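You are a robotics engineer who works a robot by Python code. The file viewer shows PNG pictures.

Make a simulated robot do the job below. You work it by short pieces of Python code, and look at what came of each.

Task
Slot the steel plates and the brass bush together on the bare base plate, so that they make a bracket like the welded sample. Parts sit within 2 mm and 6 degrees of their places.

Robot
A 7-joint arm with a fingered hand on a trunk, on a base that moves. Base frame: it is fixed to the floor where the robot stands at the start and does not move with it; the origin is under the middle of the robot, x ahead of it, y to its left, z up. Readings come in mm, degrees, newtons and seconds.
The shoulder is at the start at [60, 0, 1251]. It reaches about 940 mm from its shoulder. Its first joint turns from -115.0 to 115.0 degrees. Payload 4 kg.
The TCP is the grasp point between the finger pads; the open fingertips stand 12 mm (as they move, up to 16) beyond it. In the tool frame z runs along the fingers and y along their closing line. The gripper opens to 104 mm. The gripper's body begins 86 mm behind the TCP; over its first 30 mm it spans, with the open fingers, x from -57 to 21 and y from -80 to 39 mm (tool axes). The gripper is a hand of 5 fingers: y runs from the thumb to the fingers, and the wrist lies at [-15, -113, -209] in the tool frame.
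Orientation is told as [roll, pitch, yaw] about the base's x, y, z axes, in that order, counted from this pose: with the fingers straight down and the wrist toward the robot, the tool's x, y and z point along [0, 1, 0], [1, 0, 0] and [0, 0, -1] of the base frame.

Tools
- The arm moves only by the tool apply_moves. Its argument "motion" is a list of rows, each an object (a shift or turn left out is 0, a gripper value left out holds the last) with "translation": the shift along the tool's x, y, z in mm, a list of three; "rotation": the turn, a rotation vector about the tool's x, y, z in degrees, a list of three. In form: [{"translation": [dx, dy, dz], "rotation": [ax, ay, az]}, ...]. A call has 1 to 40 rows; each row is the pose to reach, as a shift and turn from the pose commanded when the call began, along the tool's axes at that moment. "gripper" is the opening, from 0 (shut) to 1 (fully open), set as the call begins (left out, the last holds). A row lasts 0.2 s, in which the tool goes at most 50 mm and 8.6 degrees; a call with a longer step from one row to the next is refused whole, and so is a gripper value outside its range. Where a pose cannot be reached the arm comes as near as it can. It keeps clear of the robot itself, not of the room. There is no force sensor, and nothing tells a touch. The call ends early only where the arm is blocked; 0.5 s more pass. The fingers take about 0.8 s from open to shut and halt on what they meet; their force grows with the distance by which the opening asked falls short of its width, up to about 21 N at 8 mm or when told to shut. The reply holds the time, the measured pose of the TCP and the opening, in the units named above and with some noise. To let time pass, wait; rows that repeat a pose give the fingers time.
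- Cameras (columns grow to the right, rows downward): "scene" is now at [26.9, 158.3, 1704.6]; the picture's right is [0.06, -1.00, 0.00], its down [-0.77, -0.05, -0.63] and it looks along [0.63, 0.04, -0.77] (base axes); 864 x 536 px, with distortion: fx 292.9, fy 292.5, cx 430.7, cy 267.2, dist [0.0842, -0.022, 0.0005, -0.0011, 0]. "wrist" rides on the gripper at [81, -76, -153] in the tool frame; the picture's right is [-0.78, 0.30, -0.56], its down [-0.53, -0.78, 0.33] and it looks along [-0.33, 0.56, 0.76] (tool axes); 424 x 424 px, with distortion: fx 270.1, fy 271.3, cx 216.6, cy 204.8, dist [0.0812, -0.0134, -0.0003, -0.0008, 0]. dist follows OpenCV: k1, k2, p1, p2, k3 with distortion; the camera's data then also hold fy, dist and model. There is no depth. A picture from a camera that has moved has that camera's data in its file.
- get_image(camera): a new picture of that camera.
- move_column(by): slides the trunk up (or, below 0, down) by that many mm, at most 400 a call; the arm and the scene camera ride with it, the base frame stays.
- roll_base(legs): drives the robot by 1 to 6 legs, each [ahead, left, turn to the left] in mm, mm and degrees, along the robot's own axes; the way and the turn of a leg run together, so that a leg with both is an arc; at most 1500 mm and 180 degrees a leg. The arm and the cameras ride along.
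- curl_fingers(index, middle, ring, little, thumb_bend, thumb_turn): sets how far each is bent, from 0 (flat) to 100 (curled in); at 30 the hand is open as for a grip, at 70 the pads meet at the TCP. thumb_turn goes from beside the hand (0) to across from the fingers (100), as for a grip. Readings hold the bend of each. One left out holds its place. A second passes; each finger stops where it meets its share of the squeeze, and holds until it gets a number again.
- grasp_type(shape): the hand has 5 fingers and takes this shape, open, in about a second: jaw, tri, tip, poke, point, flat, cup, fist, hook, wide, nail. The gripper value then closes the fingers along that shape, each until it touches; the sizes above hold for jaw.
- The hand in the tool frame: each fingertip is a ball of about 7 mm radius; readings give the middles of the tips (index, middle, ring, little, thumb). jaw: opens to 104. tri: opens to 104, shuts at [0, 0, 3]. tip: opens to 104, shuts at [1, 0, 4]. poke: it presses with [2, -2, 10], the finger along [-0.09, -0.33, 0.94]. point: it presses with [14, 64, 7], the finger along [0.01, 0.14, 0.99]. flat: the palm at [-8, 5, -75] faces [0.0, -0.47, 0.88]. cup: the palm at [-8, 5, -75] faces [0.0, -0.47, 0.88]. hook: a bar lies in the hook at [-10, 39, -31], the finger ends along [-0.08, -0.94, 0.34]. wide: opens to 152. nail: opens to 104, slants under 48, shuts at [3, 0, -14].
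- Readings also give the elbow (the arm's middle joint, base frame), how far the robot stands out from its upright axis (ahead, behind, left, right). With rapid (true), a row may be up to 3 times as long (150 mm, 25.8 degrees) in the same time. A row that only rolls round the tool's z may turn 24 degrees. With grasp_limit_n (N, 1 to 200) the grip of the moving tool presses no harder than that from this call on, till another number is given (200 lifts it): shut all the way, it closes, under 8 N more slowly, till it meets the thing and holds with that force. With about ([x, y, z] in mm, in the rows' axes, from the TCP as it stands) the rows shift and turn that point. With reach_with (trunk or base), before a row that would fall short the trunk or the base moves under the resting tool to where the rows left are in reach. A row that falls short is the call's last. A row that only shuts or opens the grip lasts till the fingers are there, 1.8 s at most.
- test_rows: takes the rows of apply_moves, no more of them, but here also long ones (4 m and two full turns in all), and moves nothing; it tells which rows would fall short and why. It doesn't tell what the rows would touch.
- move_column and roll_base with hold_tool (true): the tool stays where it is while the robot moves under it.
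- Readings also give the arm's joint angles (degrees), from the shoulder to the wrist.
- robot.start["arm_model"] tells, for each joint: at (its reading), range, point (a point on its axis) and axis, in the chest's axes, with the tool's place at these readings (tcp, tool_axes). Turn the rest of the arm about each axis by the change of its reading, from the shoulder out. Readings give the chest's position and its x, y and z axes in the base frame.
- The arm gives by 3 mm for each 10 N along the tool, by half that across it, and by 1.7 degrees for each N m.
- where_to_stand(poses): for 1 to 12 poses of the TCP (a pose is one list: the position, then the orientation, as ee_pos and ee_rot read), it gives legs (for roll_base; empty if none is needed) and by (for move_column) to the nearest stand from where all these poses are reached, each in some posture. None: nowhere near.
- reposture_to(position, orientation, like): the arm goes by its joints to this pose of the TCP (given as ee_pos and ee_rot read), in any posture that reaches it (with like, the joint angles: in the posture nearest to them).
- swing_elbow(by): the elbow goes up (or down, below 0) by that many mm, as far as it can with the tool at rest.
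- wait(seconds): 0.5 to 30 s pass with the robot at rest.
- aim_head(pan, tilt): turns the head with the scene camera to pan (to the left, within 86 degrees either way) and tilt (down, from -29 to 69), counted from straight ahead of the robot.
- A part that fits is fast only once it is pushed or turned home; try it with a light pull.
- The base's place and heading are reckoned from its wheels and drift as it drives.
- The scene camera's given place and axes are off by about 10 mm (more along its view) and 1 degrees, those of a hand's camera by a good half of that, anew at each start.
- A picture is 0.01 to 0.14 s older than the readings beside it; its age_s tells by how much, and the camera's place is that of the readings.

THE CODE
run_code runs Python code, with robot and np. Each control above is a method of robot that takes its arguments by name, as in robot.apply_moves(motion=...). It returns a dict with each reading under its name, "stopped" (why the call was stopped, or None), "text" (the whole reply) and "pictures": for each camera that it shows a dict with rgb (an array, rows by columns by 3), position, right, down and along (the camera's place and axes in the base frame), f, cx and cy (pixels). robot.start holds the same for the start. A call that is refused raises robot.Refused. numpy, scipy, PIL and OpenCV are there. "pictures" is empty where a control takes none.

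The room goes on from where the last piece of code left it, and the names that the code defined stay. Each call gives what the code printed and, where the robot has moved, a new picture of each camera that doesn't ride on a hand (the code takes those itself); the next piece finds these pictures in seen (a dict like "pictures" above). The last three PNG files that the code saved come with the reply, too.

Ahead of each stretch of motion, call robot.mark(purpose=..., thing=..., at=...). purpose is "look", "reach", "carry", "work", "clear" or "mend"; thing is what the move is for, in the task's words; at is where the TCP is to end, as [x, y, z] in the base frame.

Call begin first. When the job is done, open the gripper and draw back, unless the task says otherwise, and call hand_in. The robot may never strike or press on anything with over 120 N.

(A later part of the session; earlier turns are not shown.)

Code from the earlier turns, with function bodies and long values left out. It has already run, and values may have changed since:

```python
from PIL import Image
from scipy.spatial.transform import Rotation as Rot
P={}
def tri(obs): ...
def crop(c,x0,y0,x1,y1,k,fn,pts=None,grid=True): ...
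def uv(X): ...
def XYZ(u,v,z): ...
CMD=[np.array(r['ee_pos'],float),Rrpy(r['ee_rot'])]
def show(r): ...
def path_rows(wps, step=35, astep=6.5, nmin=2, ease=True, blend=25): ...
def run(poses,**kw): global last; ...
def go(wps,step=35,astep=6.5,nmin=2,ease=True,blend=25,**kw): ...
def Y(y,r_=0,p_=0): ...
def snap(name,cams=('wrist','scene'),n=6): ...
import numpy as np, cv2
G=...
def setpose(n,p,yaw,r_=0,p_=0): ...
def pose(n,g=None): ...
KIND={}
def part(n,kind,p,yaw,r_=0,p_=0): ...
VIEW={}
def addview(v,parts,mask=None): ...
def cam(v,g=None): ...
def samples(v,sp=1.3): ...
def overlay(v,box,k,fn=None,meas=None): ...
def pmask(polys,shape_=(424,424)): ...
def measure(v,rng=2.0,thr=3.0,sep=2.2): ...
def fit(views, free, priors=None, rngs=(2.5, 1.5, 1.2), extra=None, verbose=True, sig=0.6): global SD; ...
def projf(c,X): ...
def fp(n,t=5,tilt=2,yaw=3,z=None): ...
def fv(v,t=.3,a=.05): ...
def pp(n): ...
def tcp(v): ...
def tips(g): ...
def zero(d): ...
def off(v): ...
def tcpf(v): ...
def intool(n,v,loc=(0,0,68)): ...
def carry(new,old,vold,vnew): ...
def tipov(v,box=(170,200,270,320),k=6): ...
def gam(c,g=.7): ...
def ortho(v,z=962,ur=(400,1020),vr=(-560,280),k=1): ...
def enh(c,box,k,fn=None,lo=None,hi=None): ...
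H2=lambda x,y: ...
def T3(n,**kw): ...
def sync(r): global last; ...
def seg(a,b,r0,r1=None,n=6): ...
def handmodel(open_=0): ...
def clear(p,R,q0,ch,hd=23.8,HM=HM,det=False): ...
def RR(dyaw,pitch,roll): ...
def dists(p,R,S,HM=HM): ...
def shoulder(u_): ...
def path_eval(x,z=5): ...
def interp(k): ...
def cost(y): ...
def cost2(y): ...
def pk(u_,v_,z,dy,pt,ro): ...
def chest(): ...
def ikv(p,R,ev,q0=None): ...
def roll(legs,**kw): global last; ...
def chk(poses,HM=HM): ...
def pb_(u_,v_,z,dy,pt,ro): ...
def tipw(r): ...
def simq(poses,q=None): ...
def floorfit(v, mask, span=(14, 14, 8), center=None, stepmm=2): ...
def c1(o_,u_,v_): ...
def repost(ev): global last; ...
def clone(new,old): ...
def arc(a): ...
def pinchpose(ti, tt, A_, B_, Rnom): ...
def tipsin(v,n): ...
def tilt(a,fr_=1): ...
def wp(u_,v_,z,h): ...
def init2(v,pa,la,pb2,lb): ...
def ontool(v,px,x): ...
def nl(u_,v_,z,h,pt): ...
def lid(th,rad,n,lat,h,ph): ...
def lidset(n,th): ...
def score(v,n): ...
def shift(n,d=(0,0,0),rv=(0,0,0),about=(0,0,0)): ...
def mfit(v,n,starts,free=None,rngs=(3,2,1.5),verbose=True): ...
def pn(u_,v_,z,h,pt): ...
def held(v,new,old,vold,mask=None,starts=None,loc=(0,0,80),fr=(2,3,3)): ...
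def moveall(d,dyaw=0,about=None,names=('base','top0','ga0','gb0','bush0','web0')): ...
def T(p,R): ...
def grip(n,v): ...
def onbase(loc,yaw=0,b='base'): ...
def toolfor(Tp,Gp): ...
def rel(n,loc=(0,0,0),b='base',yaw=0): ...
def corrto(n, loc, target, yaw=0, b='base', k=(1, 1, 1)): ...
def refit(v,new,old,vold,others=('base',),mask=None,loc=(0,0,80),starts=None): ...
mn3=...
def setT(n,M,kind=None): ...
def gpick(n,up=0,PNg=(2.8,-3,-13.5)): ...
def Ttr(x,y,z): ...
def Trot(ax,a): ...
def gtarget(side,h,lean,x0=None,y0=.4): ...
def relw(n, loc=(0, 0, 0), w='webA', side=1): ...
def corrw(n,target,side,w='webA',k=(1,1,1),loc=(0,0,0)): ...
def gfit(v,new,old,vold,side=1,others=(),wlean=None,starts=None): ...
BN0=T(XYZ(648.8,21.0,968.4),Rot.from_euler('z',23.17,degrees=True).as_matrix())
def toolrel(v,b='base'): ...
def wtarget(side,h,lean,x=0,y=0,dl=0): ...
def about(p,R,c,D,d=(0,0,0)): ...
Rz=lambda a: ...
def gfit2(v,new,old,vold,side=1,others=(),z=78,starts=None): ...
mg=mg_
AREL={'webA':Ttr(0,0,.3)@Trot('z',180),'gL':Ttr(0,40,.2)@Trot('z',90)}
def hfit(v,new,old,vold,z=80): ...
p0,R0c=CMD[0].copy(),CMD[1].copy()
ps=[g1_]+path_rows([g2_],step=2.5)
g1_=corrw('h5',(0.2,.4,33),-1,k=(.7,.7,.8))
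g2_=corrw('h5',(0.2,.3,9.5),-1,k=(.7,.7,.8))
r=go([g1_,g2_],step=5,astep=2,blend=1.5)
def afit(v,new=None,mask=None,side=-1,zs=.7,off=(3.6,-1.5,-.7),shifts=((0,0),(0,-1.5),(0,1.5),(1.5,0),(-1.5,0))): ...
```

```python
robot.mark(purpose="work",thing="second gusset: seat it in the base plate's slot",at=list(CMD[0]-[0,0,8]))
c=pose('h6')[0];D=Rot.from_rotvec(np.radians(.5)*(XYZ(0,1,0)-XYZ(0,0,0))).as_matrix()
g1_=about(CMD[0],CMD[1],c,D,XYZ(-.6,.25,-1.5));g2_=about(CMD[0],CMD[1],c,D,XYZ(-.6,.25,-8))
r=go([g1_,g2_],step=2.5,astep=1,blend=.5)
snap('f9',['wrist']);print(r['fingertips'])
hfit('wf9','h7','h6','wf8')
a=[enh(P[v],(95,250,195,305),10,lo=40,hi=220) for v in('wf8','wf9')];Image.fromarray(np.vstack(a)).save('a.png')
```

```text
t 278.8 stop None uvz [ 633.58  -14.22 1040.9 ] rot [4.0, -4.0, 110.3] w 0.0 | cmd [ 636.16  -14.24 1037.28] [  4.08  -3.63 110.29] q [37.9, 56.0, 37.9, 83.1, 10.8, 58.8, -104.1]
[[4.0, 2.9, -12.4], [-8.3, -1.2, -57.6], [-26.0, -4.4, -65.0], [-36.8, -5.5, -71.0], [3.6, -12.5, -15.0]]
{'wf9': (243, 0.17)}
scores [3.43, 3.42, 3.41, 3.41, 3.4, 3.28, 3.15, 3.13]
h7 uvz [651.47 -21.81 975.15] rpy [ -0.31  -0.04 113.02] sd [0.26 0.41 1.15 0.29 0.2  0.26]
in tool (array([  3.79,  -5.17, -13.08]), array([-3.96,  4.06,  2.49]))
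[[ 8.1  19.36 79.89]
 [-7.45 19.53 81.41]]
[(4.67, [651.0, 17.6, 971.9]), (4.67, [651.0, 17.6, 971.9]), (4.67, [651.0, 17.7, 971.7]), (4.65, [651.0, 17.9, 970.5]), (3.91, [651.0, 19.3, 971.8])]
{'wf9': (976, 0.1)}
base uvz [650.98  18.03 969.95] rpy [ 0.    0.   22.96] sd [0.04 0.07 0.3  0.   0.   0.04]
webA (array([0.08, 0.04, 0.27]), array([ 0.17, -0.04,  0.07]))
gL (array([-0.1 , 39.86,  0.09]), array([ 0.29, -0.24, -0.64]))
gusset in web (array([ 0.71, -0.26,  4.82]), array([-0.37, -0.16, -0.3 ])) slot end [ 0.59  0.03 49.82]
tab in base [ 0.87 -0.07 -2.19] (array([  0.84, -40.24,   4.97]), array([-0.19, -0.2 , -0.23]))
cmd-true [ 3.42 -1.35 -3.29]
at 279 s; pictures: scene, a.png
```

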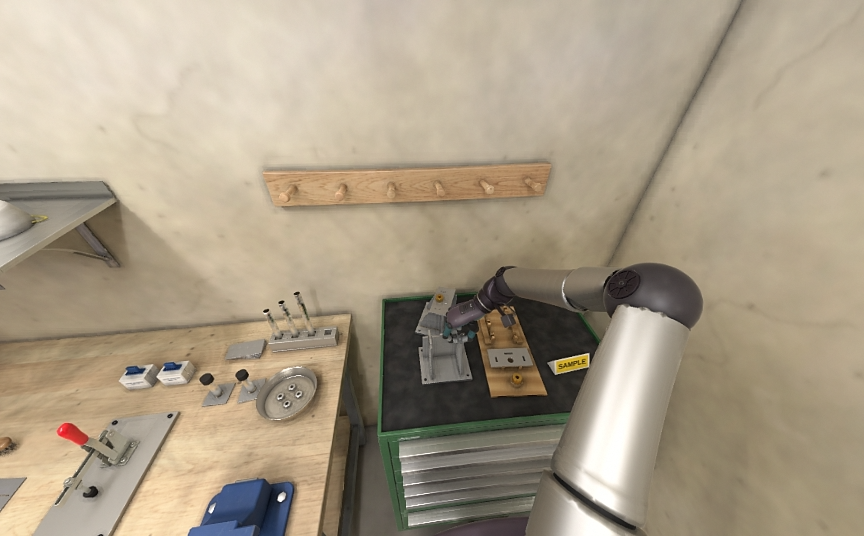

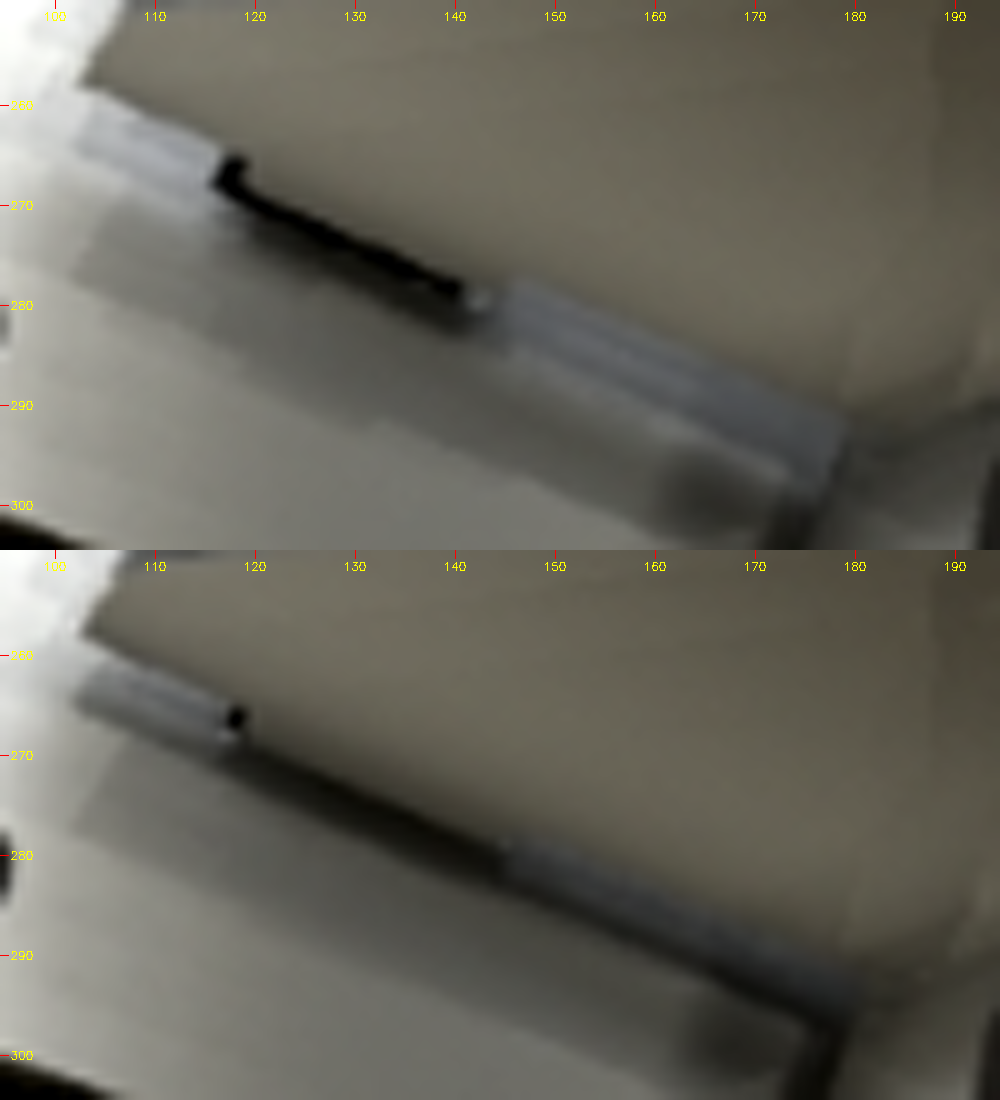

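```python
r=go([(CMD[0]+XYZ(-1.6,0,1.0),CMD[1])],step=2)
snap('f10',['wrist'],n=3)
robot.mark(purpose="clear",thing="second gusset (steel plate)",at=list(CMD[0]))
r=run([(CMD[0],CMD[1])],gripper=.27)
snap('f11',['wrist']);print(r['fingertips'])
mo=mn3|pmask([[(222,232),(240,226),(250,232),(247,266),(238,250)]])
clone('h8','h7');addview('wf11',['h8'],mo);mfit('wf11','h8',[((0,0,dz),(a,0,0),(0,0,0)) for dz in(0,-2.5,-5) for a in(-1,1)],free=fp('h8',2,1,1))
afit('wf11','h8',mask=mo)
a=[enh(P[v],(95,250,195,305),10,lo=40,hi=220) for v in('wf10','wf11')];Image.fromarray(np.vstack(a)).save('a.png')
overlay('wf11',(70,130,290,350),4.6,'b.png')
```

```text
t 279.5 stop None uvz [ 632.84  -14.66 1038.9 ] rot [3.9, -4.2, 110.3] w 0.0 | cmd [ 634.56  -14.24 1038.28] [  4.08  -3.63 110.29] q [38.2, 55.9, 38.0, 83.4, 11.0, 58.6, -104.3]
t 281.2 stop None uvz [ 632.4   -17.19 1040.8 ] rot [3.7, -4.1, 110.3] w 28.4 | cmd [ 634.56  -14.24 1038.28] [  4.08  -3.63 110.29] q [38.3, 55.9, 37.9, 83.4, 10.9, 58.7, -104.4]
[[1.9, 22.2, -14.4], [-9.2, -3.6, -43.1], [-25.1, -6.9, -54.7], [-36.0, -9.5, -62.7], [2.7, -22.0, -15.4]]
{'wf11': (252, 0.14)}
scores [3.44, 3.43, 3.43, 3.4, 3.24, 2.94]
h8 uvz [650.99 -19.09 967.38] rpy [ -0.06  -0.02 114.13] sd [0.19 0.28 0.77 0.17 0.14 0.15]
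[(4.61, [650.6, 19.7, 968.3]), (3.94, [650.5, 17.7, 970.3]), (3.93, [650.5, 17.7, 970.3]), (3.93, [650.5, 17.7, 970.4]), (3.46, [650.5, 15.7, 970.5])]
{'wf11': (913, 0.1)}
base uvz [650.57  19.71 968.22] rpy [ 0.    0.   23.14] sd [0.04 0.08 0.29 0.   0.   0.04]
webA (array([0.08, 0.19, 0.33]), array([ 0.13,  0.55, -0.05]))
gL (array([ 0.22, 40.12,  0.26]), array([-0.  , -0.09, -0.15]))
gusset in web (array([ 0.45,  0.87, -1.37]), array([-0.27, -0.43,  1.01])) slot end [ 0.11  1.07 43.63]
tab in base [ 0.48  0.22 -8.02] (array([  0.49, -38.95,  -1.13]), array([-0.13,  0.12,  0.96]))
cmd-true [ 3.76  1.04 -2.44]
at 281 s; pictures: scene, a.png, b.png
```

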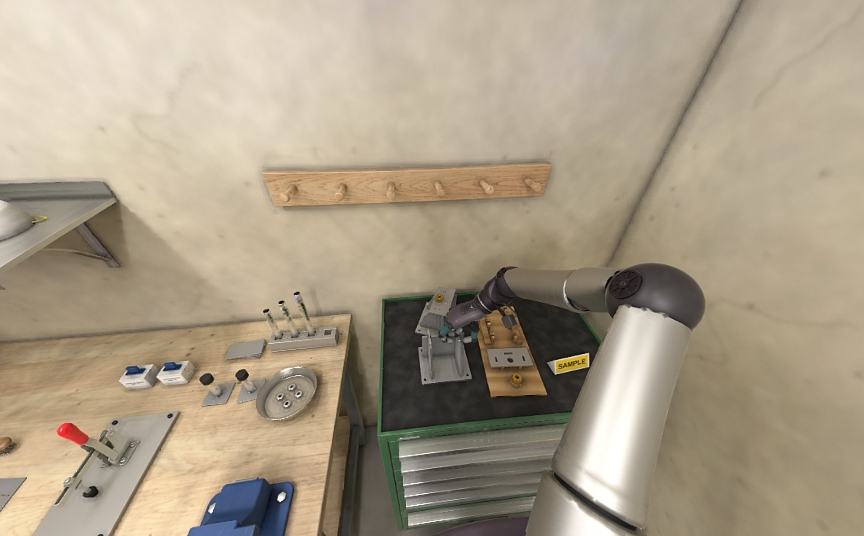

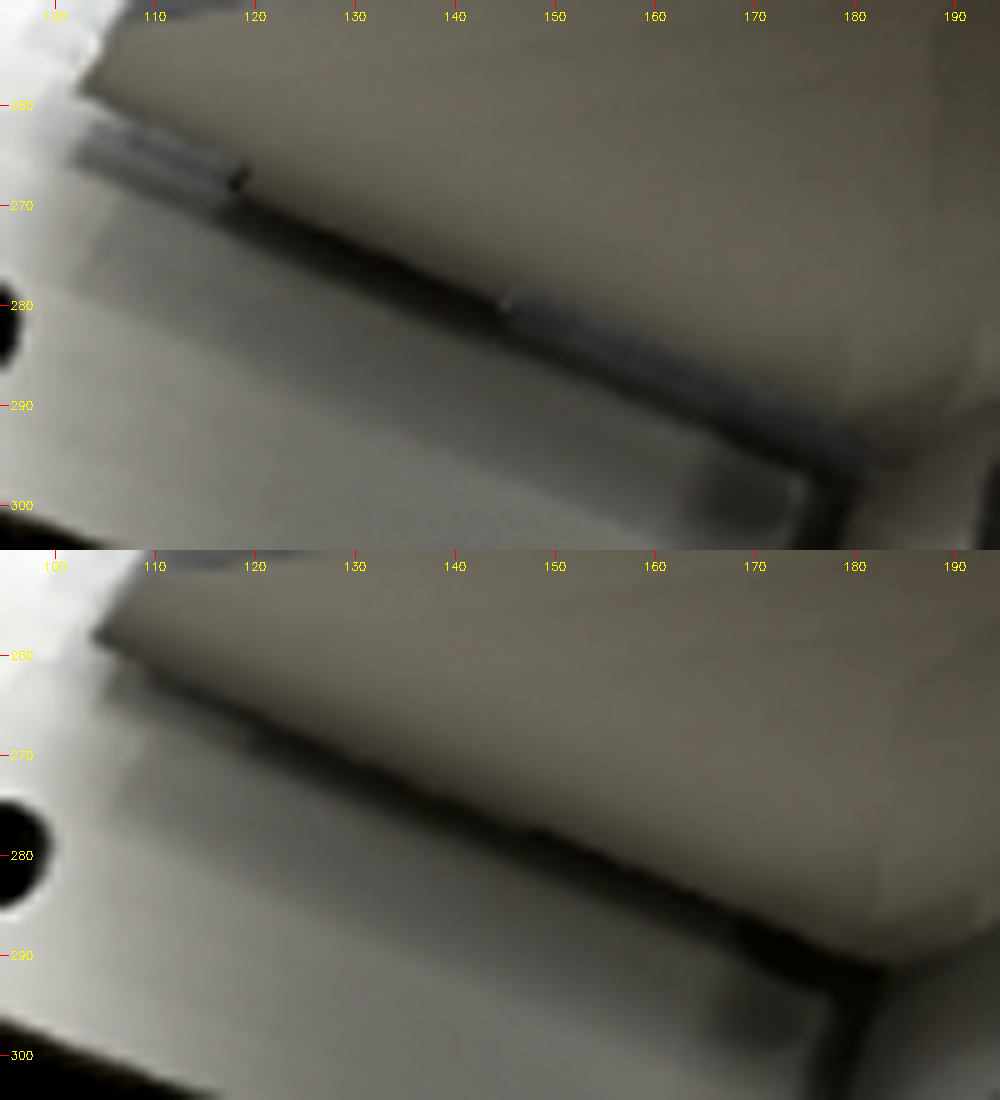

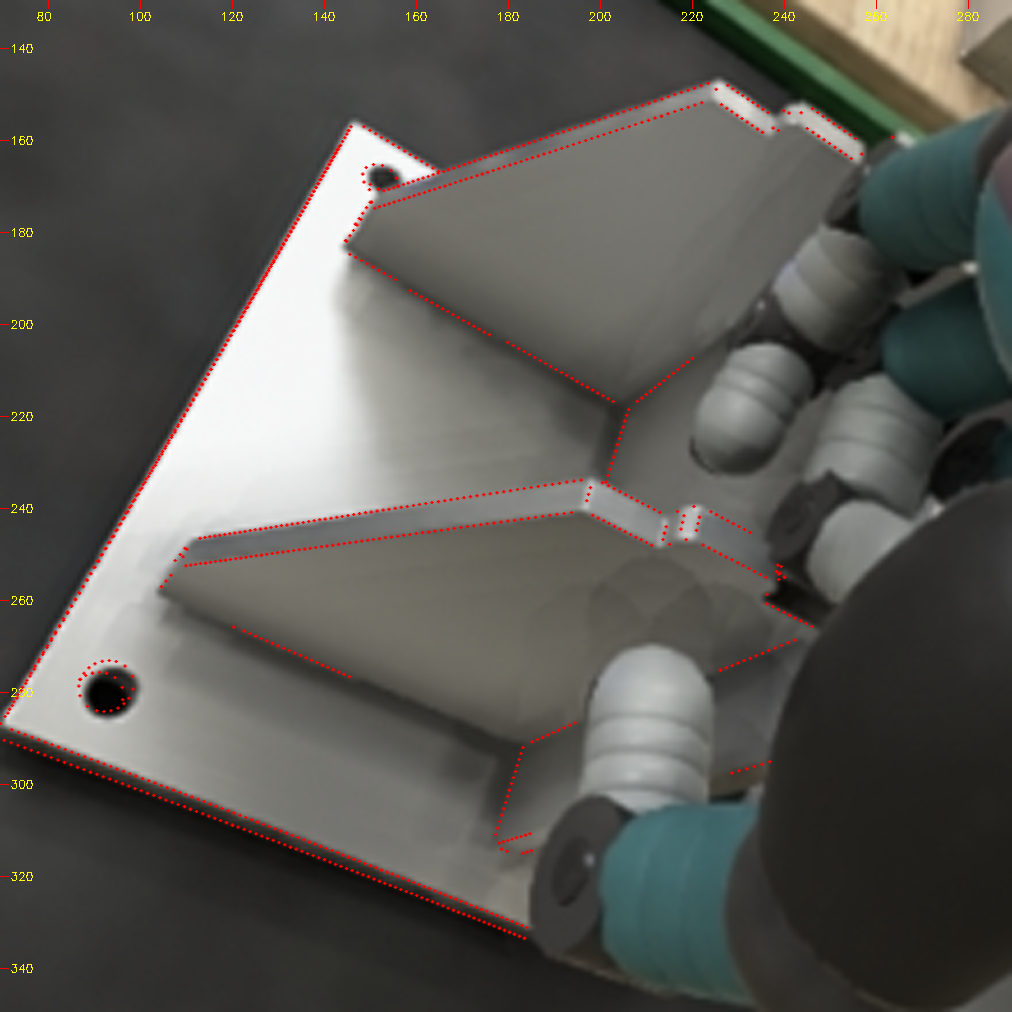

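```python
AREL['gR']=Ttr(0,-40,.2)@Trot('z',90);setT('gR',T(*pose('base'))@AREL['gR'],'gus')
pt_,Rt_=pose('top0');cen=pt_+Rt_@[-12,0,0];Rtp=Y(19.38)
hov=(cen-Rtp@np.array([-1.2,-1.5,0])+XYZ(2,1,52),Rtp);print(uv(hov[0]))
p0=CMD[0].copy()
W=[(p0+XYZ(0,0,50),CMD[1]),(XYZ(615,-95,1095),Y(66)),(hov[0]+XYZ(0,10,22),Y(27)),hov]
ps=path_rows(W,step=36,astep=8,blend=16);print(len(ps),simq(ps)[0],[uv(p).round(0).tolist() for p,R in ps[:7]])
robot.mark(purpose="reach",thing="top plate (steel plate) on the rack",at=list(hov[0]-[0,0,48]))
r=run(ps)
last=robot.grasp_type(shape='tri');print(last['fingertips'],last['gripper_width'])
snap('t1',['wrist','scene'])
addview('wt1',['top0','bush0'],None)
overlay('wt1',(0,0,424,424),2.4,'a.png')
print([ (v,P[v]['rd']['gripper_width'],P[v]['rd']['fingertips']) for v in('w2','w4','w5')])
```

```text
[ 613.38 -166.48 1035.26]
17 [ 46.5  37.2  27.5 113.1  41.3  -2.  -67.1] [[635.0, -14.0, 1043.0], [635.0, -14.0, 1056.0], [634.0, -15.0, 1078.0], [632.0, -26.0, 1089.0], [628.0, -40.0, 1090.0], [625.0, -54.0, 1092.0], [622.0, -67.0, 1093.0]]
t 285.1 stop None uvz [ 611.53 -167.   1035.  ] rot [0.1, 0.1, 19.5] w 27.9 | cmd [ 613.38 -166.48 1035.26] [-0.   -0.   19.38] q [47.6, 37.2, 28.2, 113.5, 40.2, -1.9, -66.6]
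[[8.2, 57.0, 3.3], [-8.6, 55.3, 4.1], [-25.1, -6.9, -54.7], [-36.0, -9.5, -62.7], [1.2, -56.6, 1.8]] 100.1
[('w2', 36.8, [[8.9, 23.9, 4.2], [-9.1, 24.1, 3.6], [-25.3, -6.5, -55.4], [-36.9, -7.5, -61.5], [-0.4, -26.8, 3.2]]), ('w4', 25.4, [[8.7, 21.2, 4.2], [-9.2, 20.7, 4.0], [-25.3, -6.5, -55.4], [-37.5, -7.9, -62.9], [-0.4, -21.5, 3.4]]), ('w5', 0.2, [[4.9, 5.9, 4.4], [-10.0, 5.7, 3.4], [-24.7, -6.7, -60.4], [-35.9, -7.5, -66.0], [-0.5, -7.4, 3.1]])]
at 286 s; pictures: scene, a.png
```

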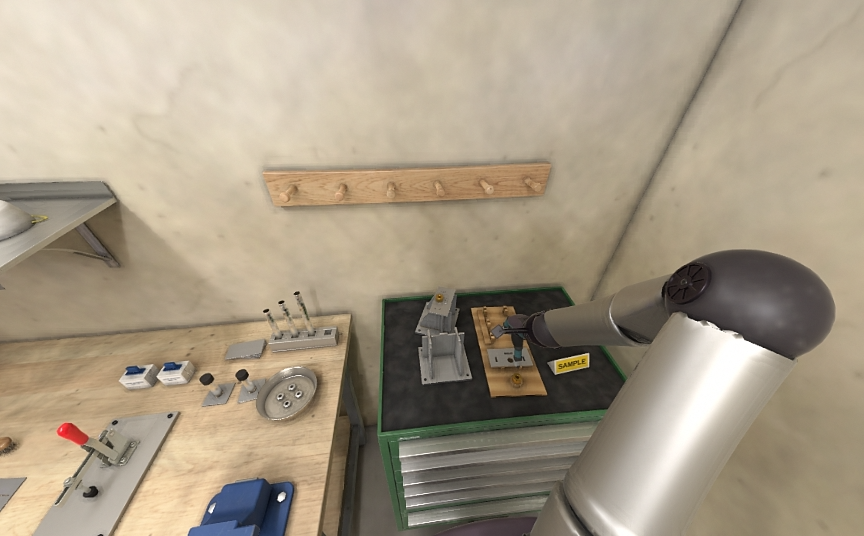

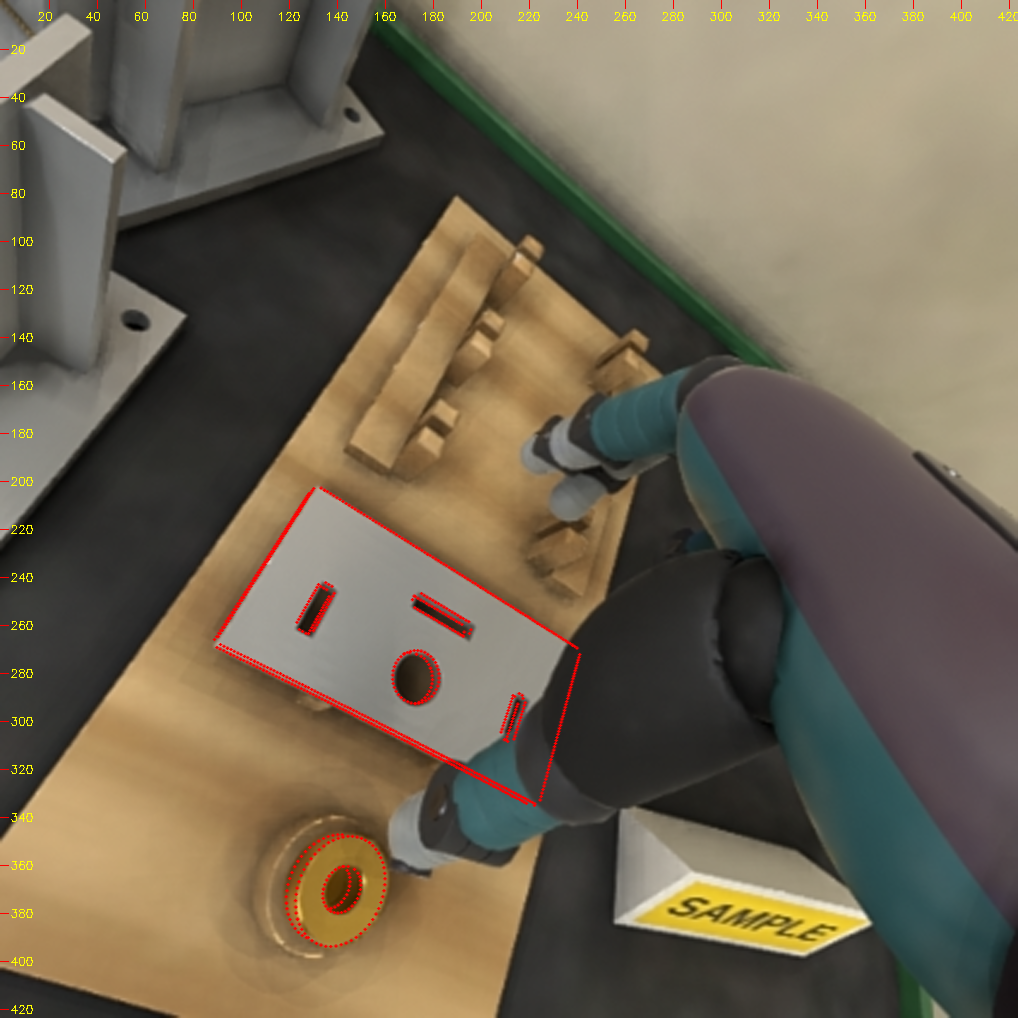

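```python
mto=pmask([[(158,365),(160,338),(178,325),(184,316),(215,298),(240,250),(275,228),(270,200),(245,220),(225,215),(213,190),(240,165),(300,143),(423,190),(423,423),(385,423),(325,330),(235,345),(205,365)]])
VIEW['wt1']['mask']=mto
fit(['wt1'],{**fp('top0',2,0,1),**{k:2 for k in('bush0.x','bush0.y','bush0.z')}},rngs=(2,1.5,1.2));pp('top0');pp('bush0')
try: print(uv(tri([(cam('we1'),(138,134)),(cam('wt1'),(189.5,81)),(cam('wf1'),(114,167))])[0]))
except Exception as e: print(e)
print(intool('top0','wt1',(-12,0,-2.5)))
a=enh(P['wt1'],(90,270,200,410),7);Image.fromarray(a).save('a.png')
enh(P['wc13'],(150,380,230,424),10,'b.png')
```

```text
{'wt1': (331, 0.09)}
top0 uvz [ 620.94 -170.06  984.45] rpy [-0.01  0.06 19.33] sd [0.2  0.09 0.37 0.   0.   0.1 ]
bush0 uvz [ 539.05 -163.6   996.06] rpy [ 0.    0.   18.52] sd [0.12 0.3  0.83 0.   0.   0.  ]
[ 826.36 -109.64  969.37]
(array([-1.58, -1.16, 54.35]), array([ 0.03,  0.03, -0.24]))
at 286 s; pictures: a.png, b.png
```

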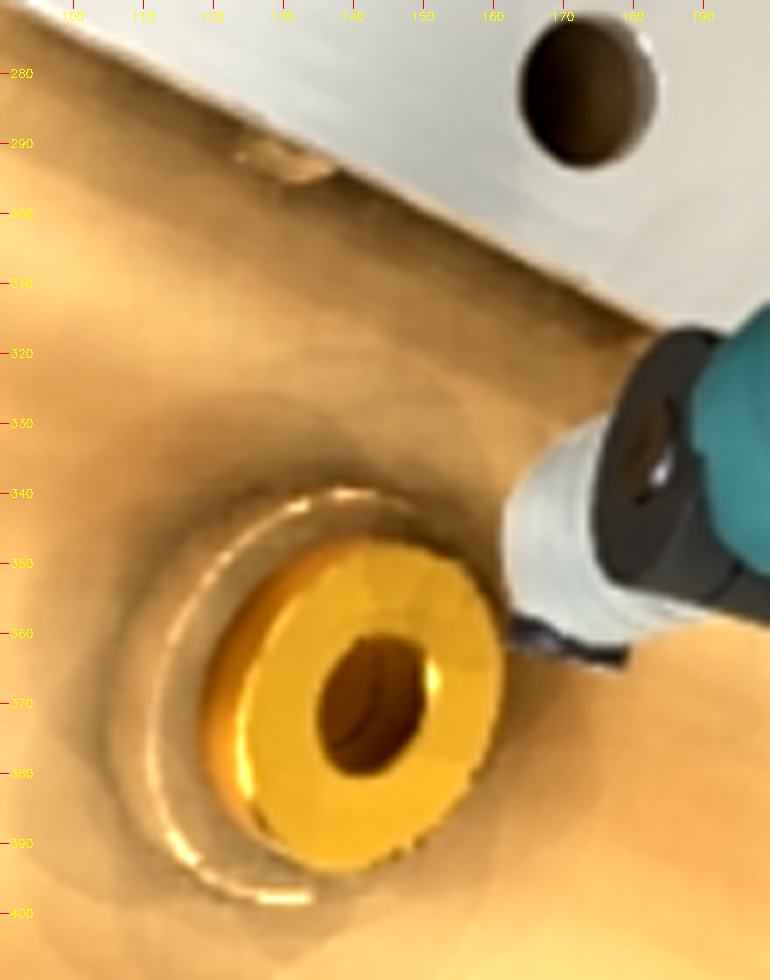

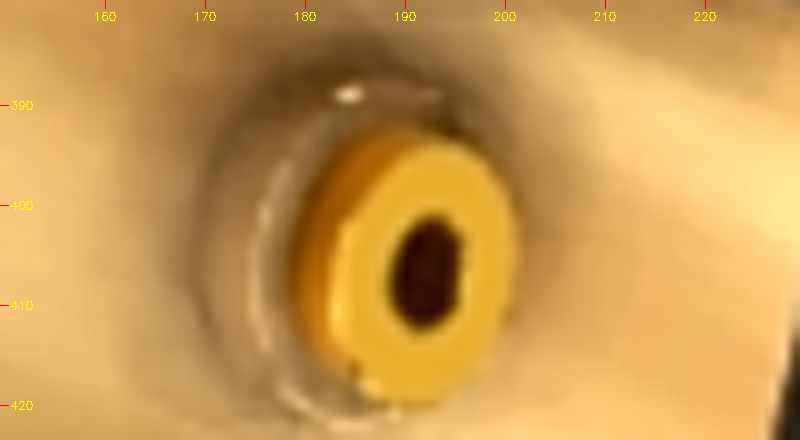

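```python
d=intool('top0','wt1',(-12,0,-2.5))[0]-np.array([-.3,-2.0,2.3]);print(d)
r=go([(CMD[0]+CMD[1]@d,CMD[1])],step=14,gripper=.66)
snap('t2',['wrist']);print(r['fingertips'])
addview('wt2',['t1'],None);clone('t1','top0')
overlay('wt2',(60,100,330,380),3.7,'a.png')
```

```text
[-1.28  0.84 52.05]
t 287.5 stop None uvz [ 610.47 -169.7   982.8 ] rot [0.1, 0.1, 19.6] w 68.9 | cmd [ 614.12 -167.82  983.2 ] [-0.   -0.   19.38] q [52.5, 47.8, 33.8, 112.6, 34.1, -10.1, -67.5]
[[8.4, 41.4, 4.0], [-8.7, 41.1, 4.6], [-25.1, -6.9, -54.7], [-36.0, -7.8, -62.5], [-0.9, -41.8, 3.0]]
at 288 s; pictures: scene, a.png
```

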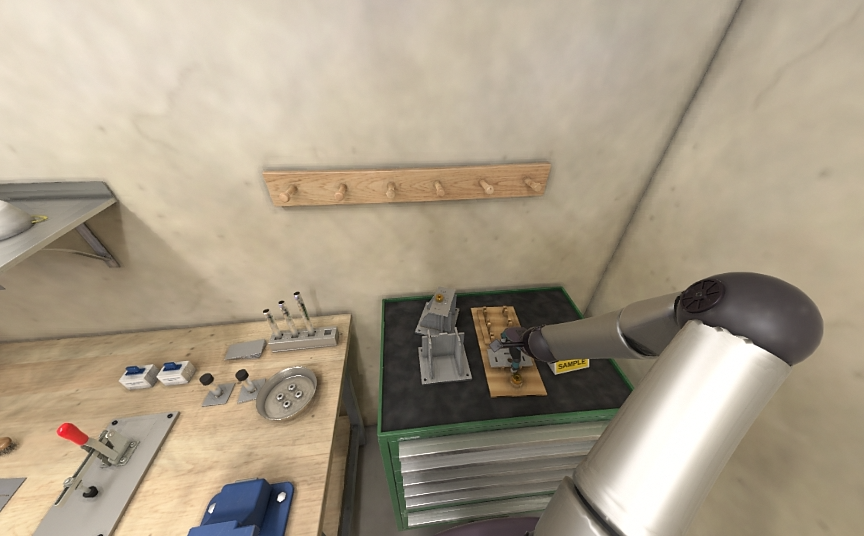

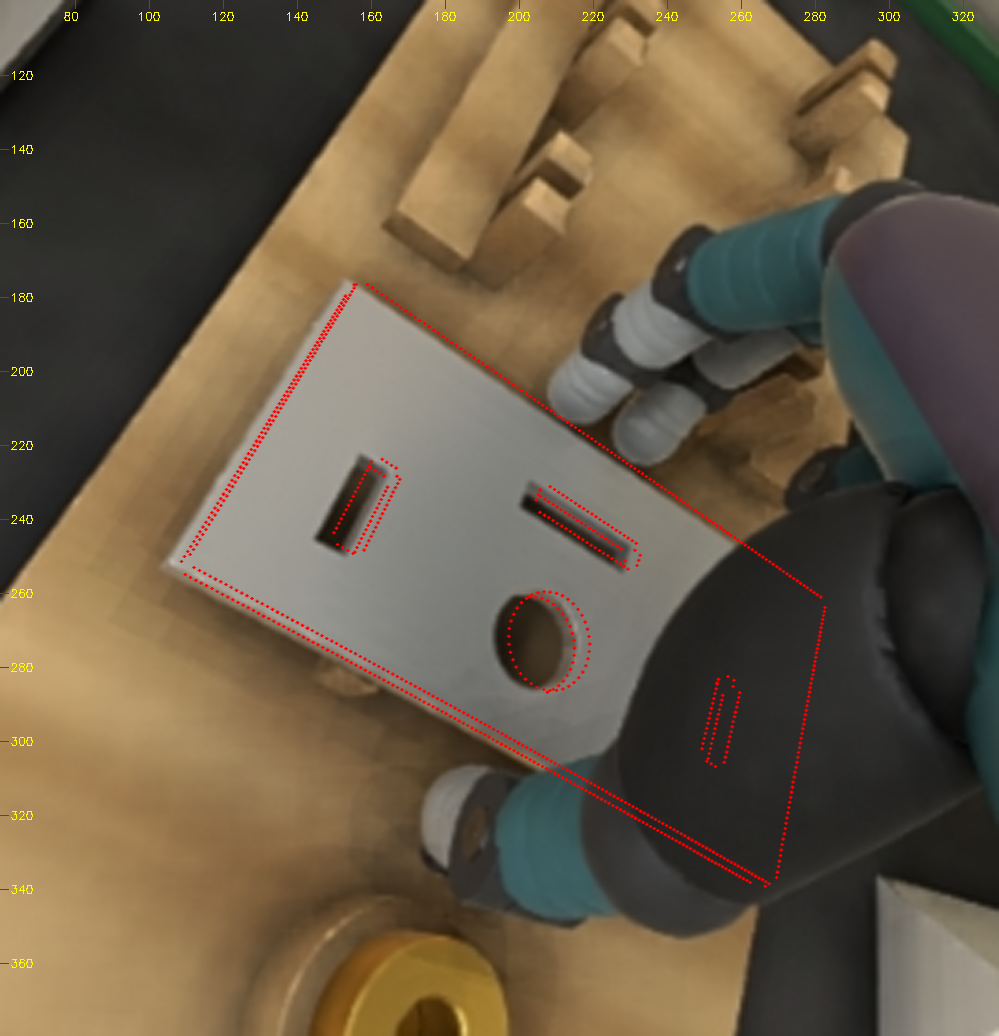

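```python
mt=pmask([[(170,325),(176,300),(192,292),(215,292),(226,285),(237,256),(258,240),(245,228),(222,228),(205,212),(206,195),(222,175),(245,156),(300,143),(423,190),(423,423),(385,423),(325,330),(245,358),(190,352)],[(142,279),(160,287),(162,292),(142,290)]])
VIEW['wt2']['mask']=mt
mfit('wt2','t1',[((a,b,0),) for a in(-1.5,0,1.5) for b in(0,2,4)],free=fp('t1',2,.3,1));print(intool('t1','wt2',(-12,0,-2.5)));print(tipsin('wt2','t1'))
overlay('wt2',(90,160,280,330),5.4,'a.png')
```

```text
{'wt2': (341, 0.1)}
scores [4.62, 4.62, 4.62, 4.62, 4.62, 4.62, 2.93, 2.91, 2.9]
t1 uvz [ 620.53 -168.19  983.11] rpy [-0.2  -0.25 19.36] sd [0.13 0.09 0.22 0.21 0.21 0.12]
(array([ 0.59, -1.65,  4.04]), array([-0.18, -0.27, -0.31]))
[[ 31.01   8.04  -2.64]
 [ 30.8   -9.05  -3.29]
 [-16.83 -25.9   56.18]
 [-52.14  -1.71  -1.27]]
at 288 s; pictures: a.png
```

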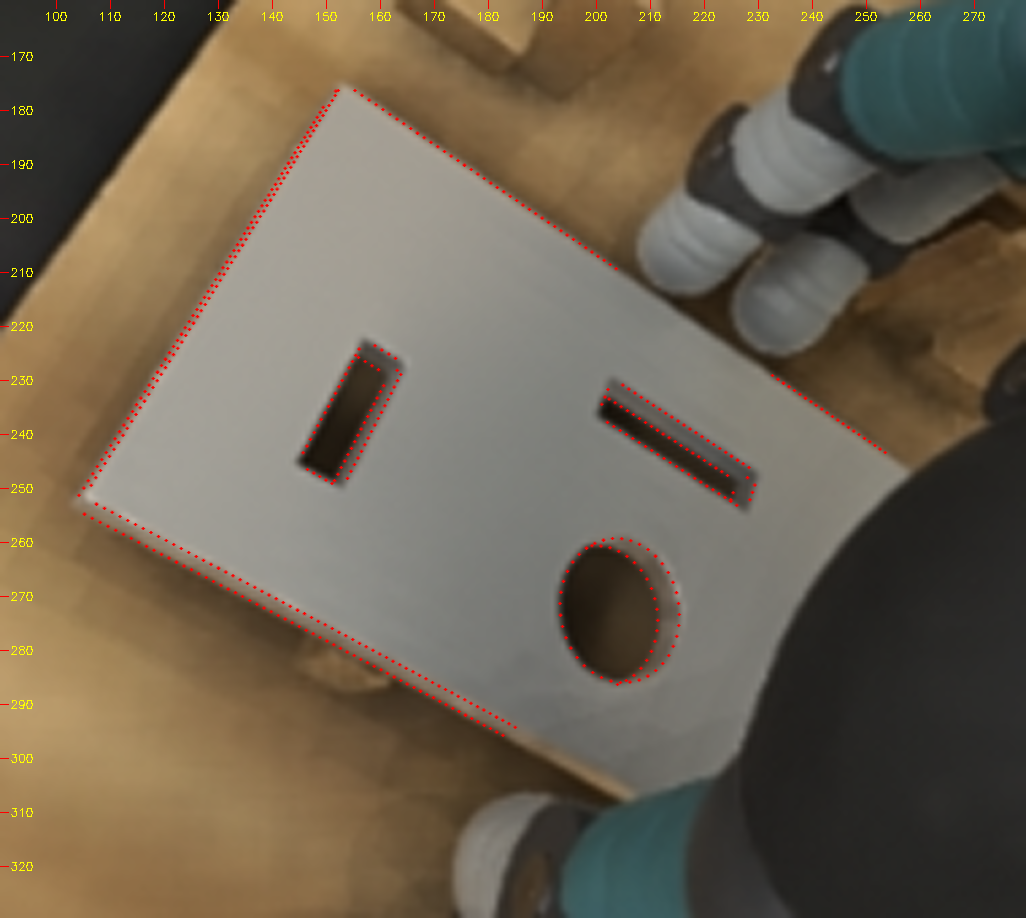

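```python
r=go([(CMD[0]+CMD[1]@[.8,0,1.9],CMD[1])],step=3,nmin=1)
r=run([(CMD[0],CMD[1])],gripper=0,grasp_limit_n=7);print(r['fingertips'])
snap('t3',['wrist'],n=4)
robot.mark(purpose="carry",thing="top plate (steel plate): lift it off the rack",at=list(CMD[0]+[0,0,8]))
r=go([(CMD[0]+[0,0,8],CMD[1])],step=3,grasp_limit_n=13);print(r['fingertips'])
snap('t4',['wrist'])
mt2=pmask([[(170,325),(176,292),(190,285),(215,285),(226,280),(237,256),(258,240),(245,232),(222,234),(203,218),(203,195),(222,175),(245,156),(300,143),(423,190),(423,423),(385,423),(325,330),(245,358),(190,352)]])
addview('wt3',['t2'],mt2);clone('t2','t1');mfit('wt3','t2',[((a,b,0),) for a in(-1.5,1.5) for b in(-1.5,1.5)],free=fp('t2',2,2,1));print(intool('t2','wt3',(-12,0,-2.5)))
def theld(v,new,old,vold,starts=None):
    addview(v,[new],mt2);carry(new,old,vold,v)
    mfit(v,new,starts or [((0,0,dz),(a,b,0),(-12,0,-2.5)) for dz in(-1,1) for a in(-3,0,3) for b in(-2,2)],free=fp(new,2,3,2));print('in tool',intool(new,v,(-12,0,-2.5)));print(tipsin(v,new)[[0,1,3]])
theld('wt4','t3','t2','wt3')
overlay('wt4',(90,160,280,330),5.4,'a.png')
```

```text
t 288.1 stop None uvz [ 610.87 -168.02  981.  ] rot [0.1, 0.1, 19.6] w 68.9 | cmd [ 614.18 -167.02  981.3 ] [-0.   -0.   19.38] q [52.5, 48.4, 33.9, 112.5, 33.8, -10.6, -67.4]
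t 290.2 stop None uvz [ 612.1  -168.45  981.2 ] rot [0.1, 0.1, 19.6] w 52.5 | cmd [ 614.18 -167.02  981.3 ] [-0.   -0.   19.38] q [52.2, 48.4, 33.8, 112.4, 33.9, -10.5, -67.4]
[[8.3, 32.9, 4.0], [-7.5, 32.7, 3.7], [-24.9, -5.7, -63.9], [-36.3, -6.9, -68.9], [-0.2, -34.6, 3.1]]
t 291.4 stop None uvz [ 613.26 -168.29  989.2 ] rot [0.1, 0.1, 19.6] w 40.2 | cmd [ 614.18 -167.02  989.3 ] [-0.   -0.   19.38] q [51.5, 46.5, 33.0, 112.6, 34.9, -9.2, -67.0]
[[8.4, 27.6, 3.0], [-9.0, 23.5, 1.9], [-25.0, -3.6, -64.1], [-37.3, -5.8, -69.9], [-0.1, -30.0, 2.5]]
{'wt3': (313, 0.11)}
scores [4.71, 4.71, 2.68, 2.13]
t2 uvz [ 623.05 -169.42  982.74] rpy [-0.49 -1.45 19.61] sd [0.16 0.12 0.25 0.31 0.34 0.15]
(array([-0.3 , -1.88,  0.44]), array([-0.46, -1.5 , -0.01]))
{'wt4': (162, 0.16)}
scores [3.01, 3.0, 3.0, 2.97, 2.97, 2.96, 2.65, 2.59, 2.49, 2.33, 2.3, 2.11]
t3 uvz [ 622.36 -169.79  992.79] rpy [-2.98  5.61 20.86] sd [0.33 0.15 0.54 0.75 0.49 0.3 ]
in tool (array([-0.55,  0.17, -0.47]), array([-2.92,  5.46,  1.39]))
[[ 15.84   8.31  -2.9 ]
 [ 11.24  -8.99  -3.12]
 [-41.73   1.48  -8.26]]
at 291 s; pictures: scene, a.png
```

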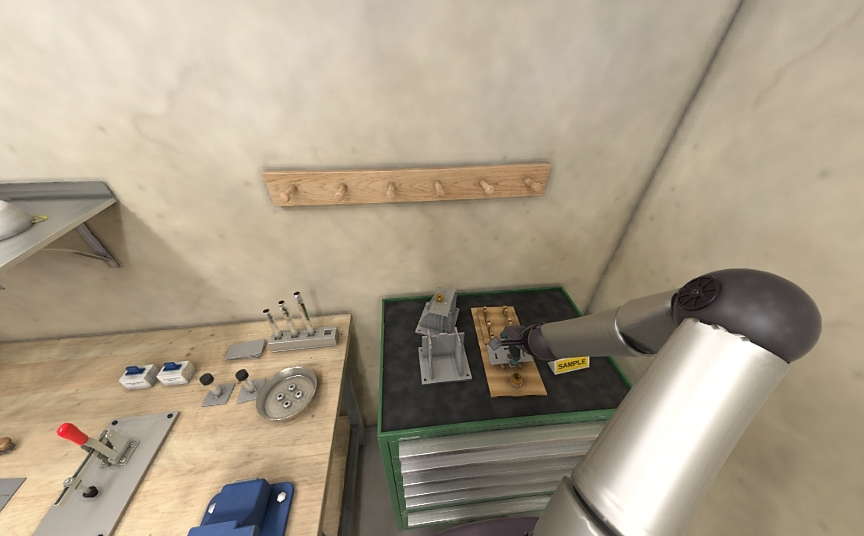

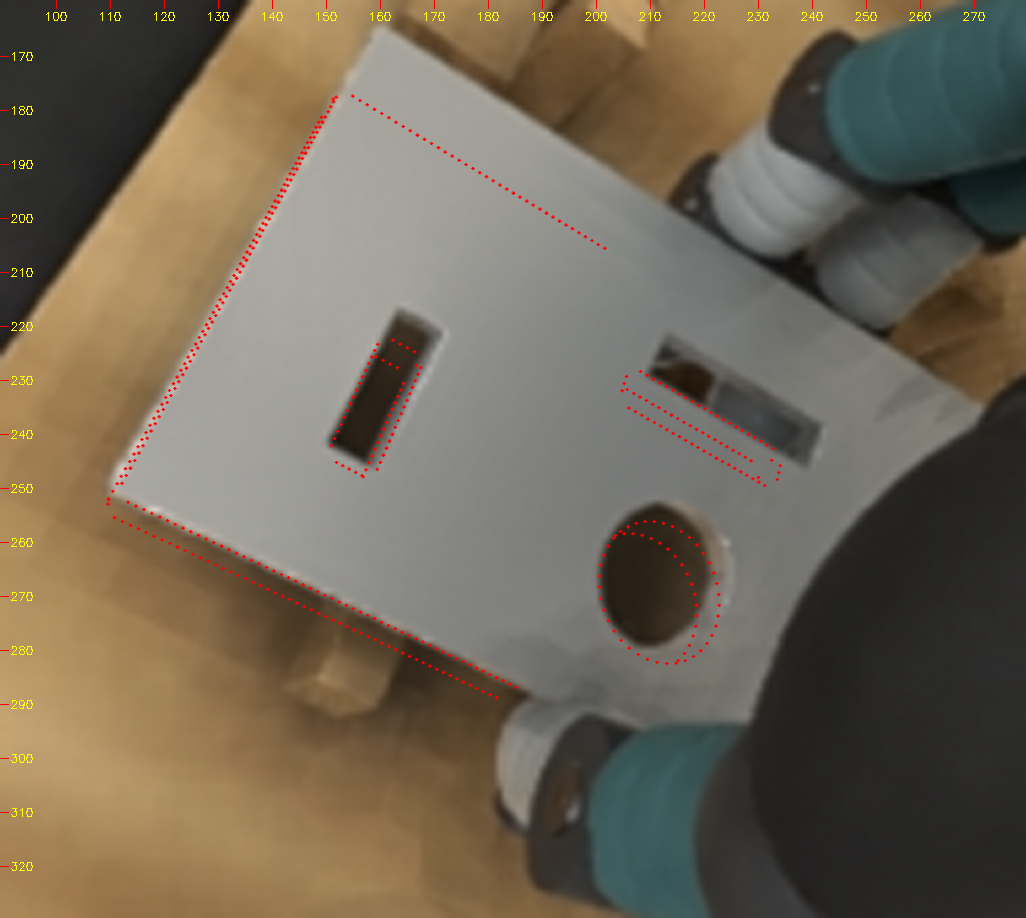

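```python
theld('wt4','t3','t2','wt3',starts=[((0,0,dz),(a,b,0),(-41,0,-2.5)) for dz in(0,3) for a in(-3,0) for b in(-10,-14,-18,-22)])
overlay('wt4',(90,150,290,330),5,'a.png')
crop(P['wt3'],90,150,290,330,5,'b.png')
```

```text
{'wt4': (253, 0.11)}
scores [4.73, 4.73, 4.68, 4.59, 4.36, 3.9, 3.7, 3.14, 3.0, 2.97, 2.97, 2.92, 2.88, 2.88, 2.85, 2.79]
t3 uvz [ 622.81 -168.61 1002.37] rpy [ -2.08 -15.16  22.12] sd [0.12 0.1  0.21 0.38 0.58 0.11]
in tool (array([ 0.48,  1.8 , -5.82]), array([ -2.02, -15.3 ,   2.62]))
[[ 10.88   7.27 -17.66]
 [  6.45 -10.   -15.92]
 [-44.86   0.86  -2.11]]
at 291 s; pictures: a.png, b.png
```

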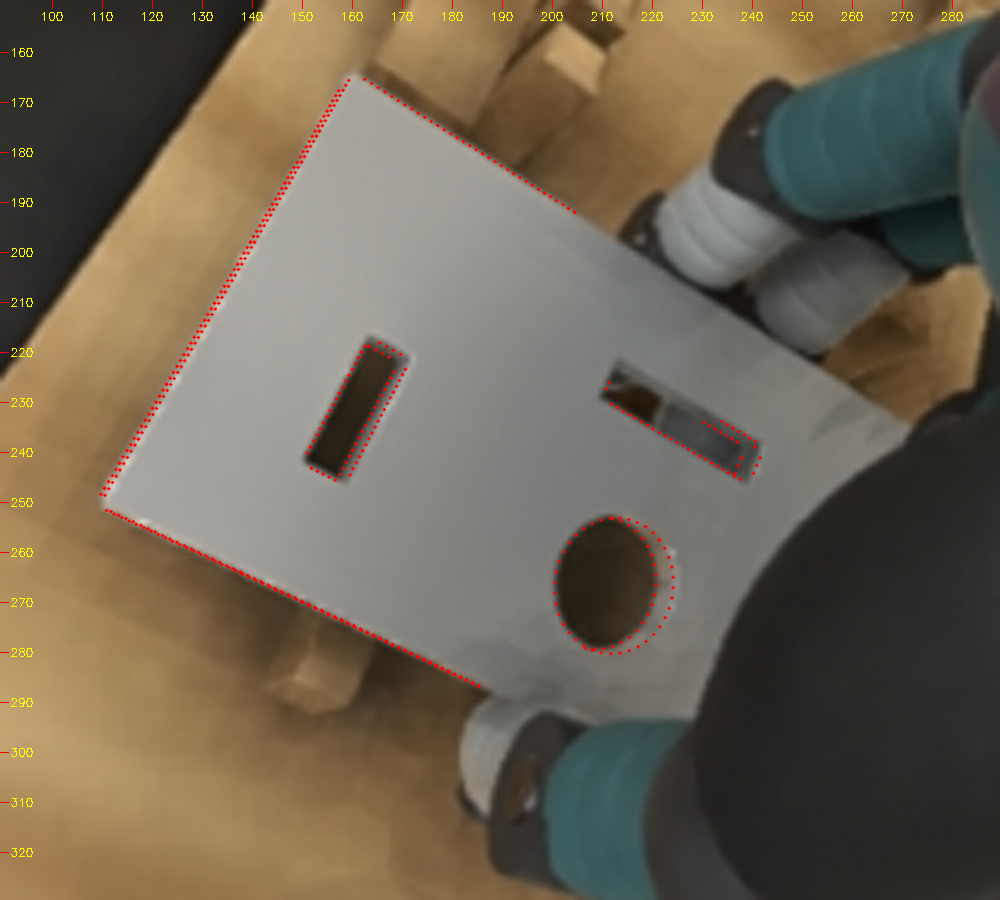

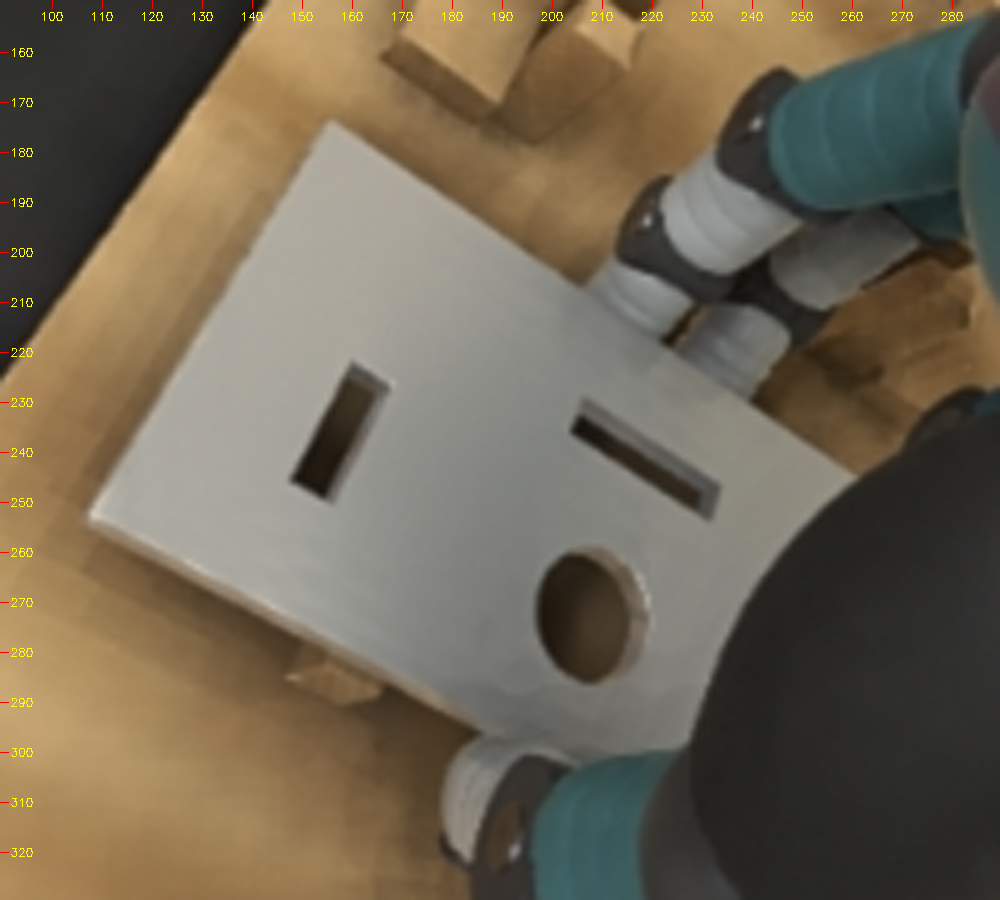

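```python
robot.mark(purpose="mend",thing="top plate: set it back on the rack and grip it anew",at=list(CMD[0]+[0,0,-7]))
r=go([(CMD[0]+[0,0,-7],CMD[1])],step=3,grasp_limit_n=6);print(r['fingertips'])
snap('t5',['wrist'],n=3)
r=run([(CMD[0],CMD[1])],gripper=.66);print(r['fingertips'])
snap('t6',['wrist'])
addview('wt6',['t4'],mt);clone('t4','t1')
mfit('wt6','t4',[((a,b,0),(0,0,c_),(-12,0,0)) for a in(-3,0,3) for b in(-2,1) for c_ in(0,3)],free=fp('t4',2,.5,2));print(intool('t4','wt6',(-12,0,-2.5)));print(tipsin('wt6','t4'))
overlay('wt6',(90,150,290,330),5,'a.png');crop(P['wt5'],90,150,290,330,3,'b.png')
```

```text
t 292.7 stop None uvz [ 613.46 -168.82  982.4 ] rot [0.1, 0.1, 19.6] w 42.2 | cmd [ 614.18 -167.02  982.3 ] [-0.   -0.   19.38] q [52.8, 48.4, 34.6, 112.4, 37.0, -10.6, -70.7]
[[8.3, 30.4, 3.8], [-7.7, 24.0, 2.9], [-25.0, -3.6, -64.1], [-37.3, -5.8, -69.9], [-0.1, -31.4, 3.0]]
t 294.5 stop None uvz [ 612.52 -167.97  983.  ] rot [0.1, 0.1, 19.6] w 70.8 | cmd [ 614.18 -167.02  982.3 ] [-0.   -0.   19.38] q [52.7, 48.3, 34.6, 112.4, 37.0, -10.6, -70.6]
[[9.5, 42.2, 4.4], [-9.0, 41.6, 4.1], [-25.4, -8.1, -56.2], [-37.1, -9.6, -62.1], [0.5, -41.6, 2.9]]
{'wt6': (326, 0.09)}
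scores [4.64, 3.21, 2.98, 2.82, 2.63, 2.61, 2.6, 2.59, 2.58, 1.94, 1.59, 1.57]
t4 uvz [ 626.   -169.76  982.66] rpy [-0.44 -0.44 21.19] sd [0.16 0.11 0.25 0.27 0.27 0.14]
(array([-0.1 ,  2.06,  3.14]), array([-0.39, -0.49,  1.64]))
[[ 28.39   8.46  -4.05]
 [ 27.26 -10.02  -3.86]
 [-22.37 -25.41  56.76]
 [-55.62   1.84  -1.87]]
at 295 s; pictures: scene, a.png, b.png
```

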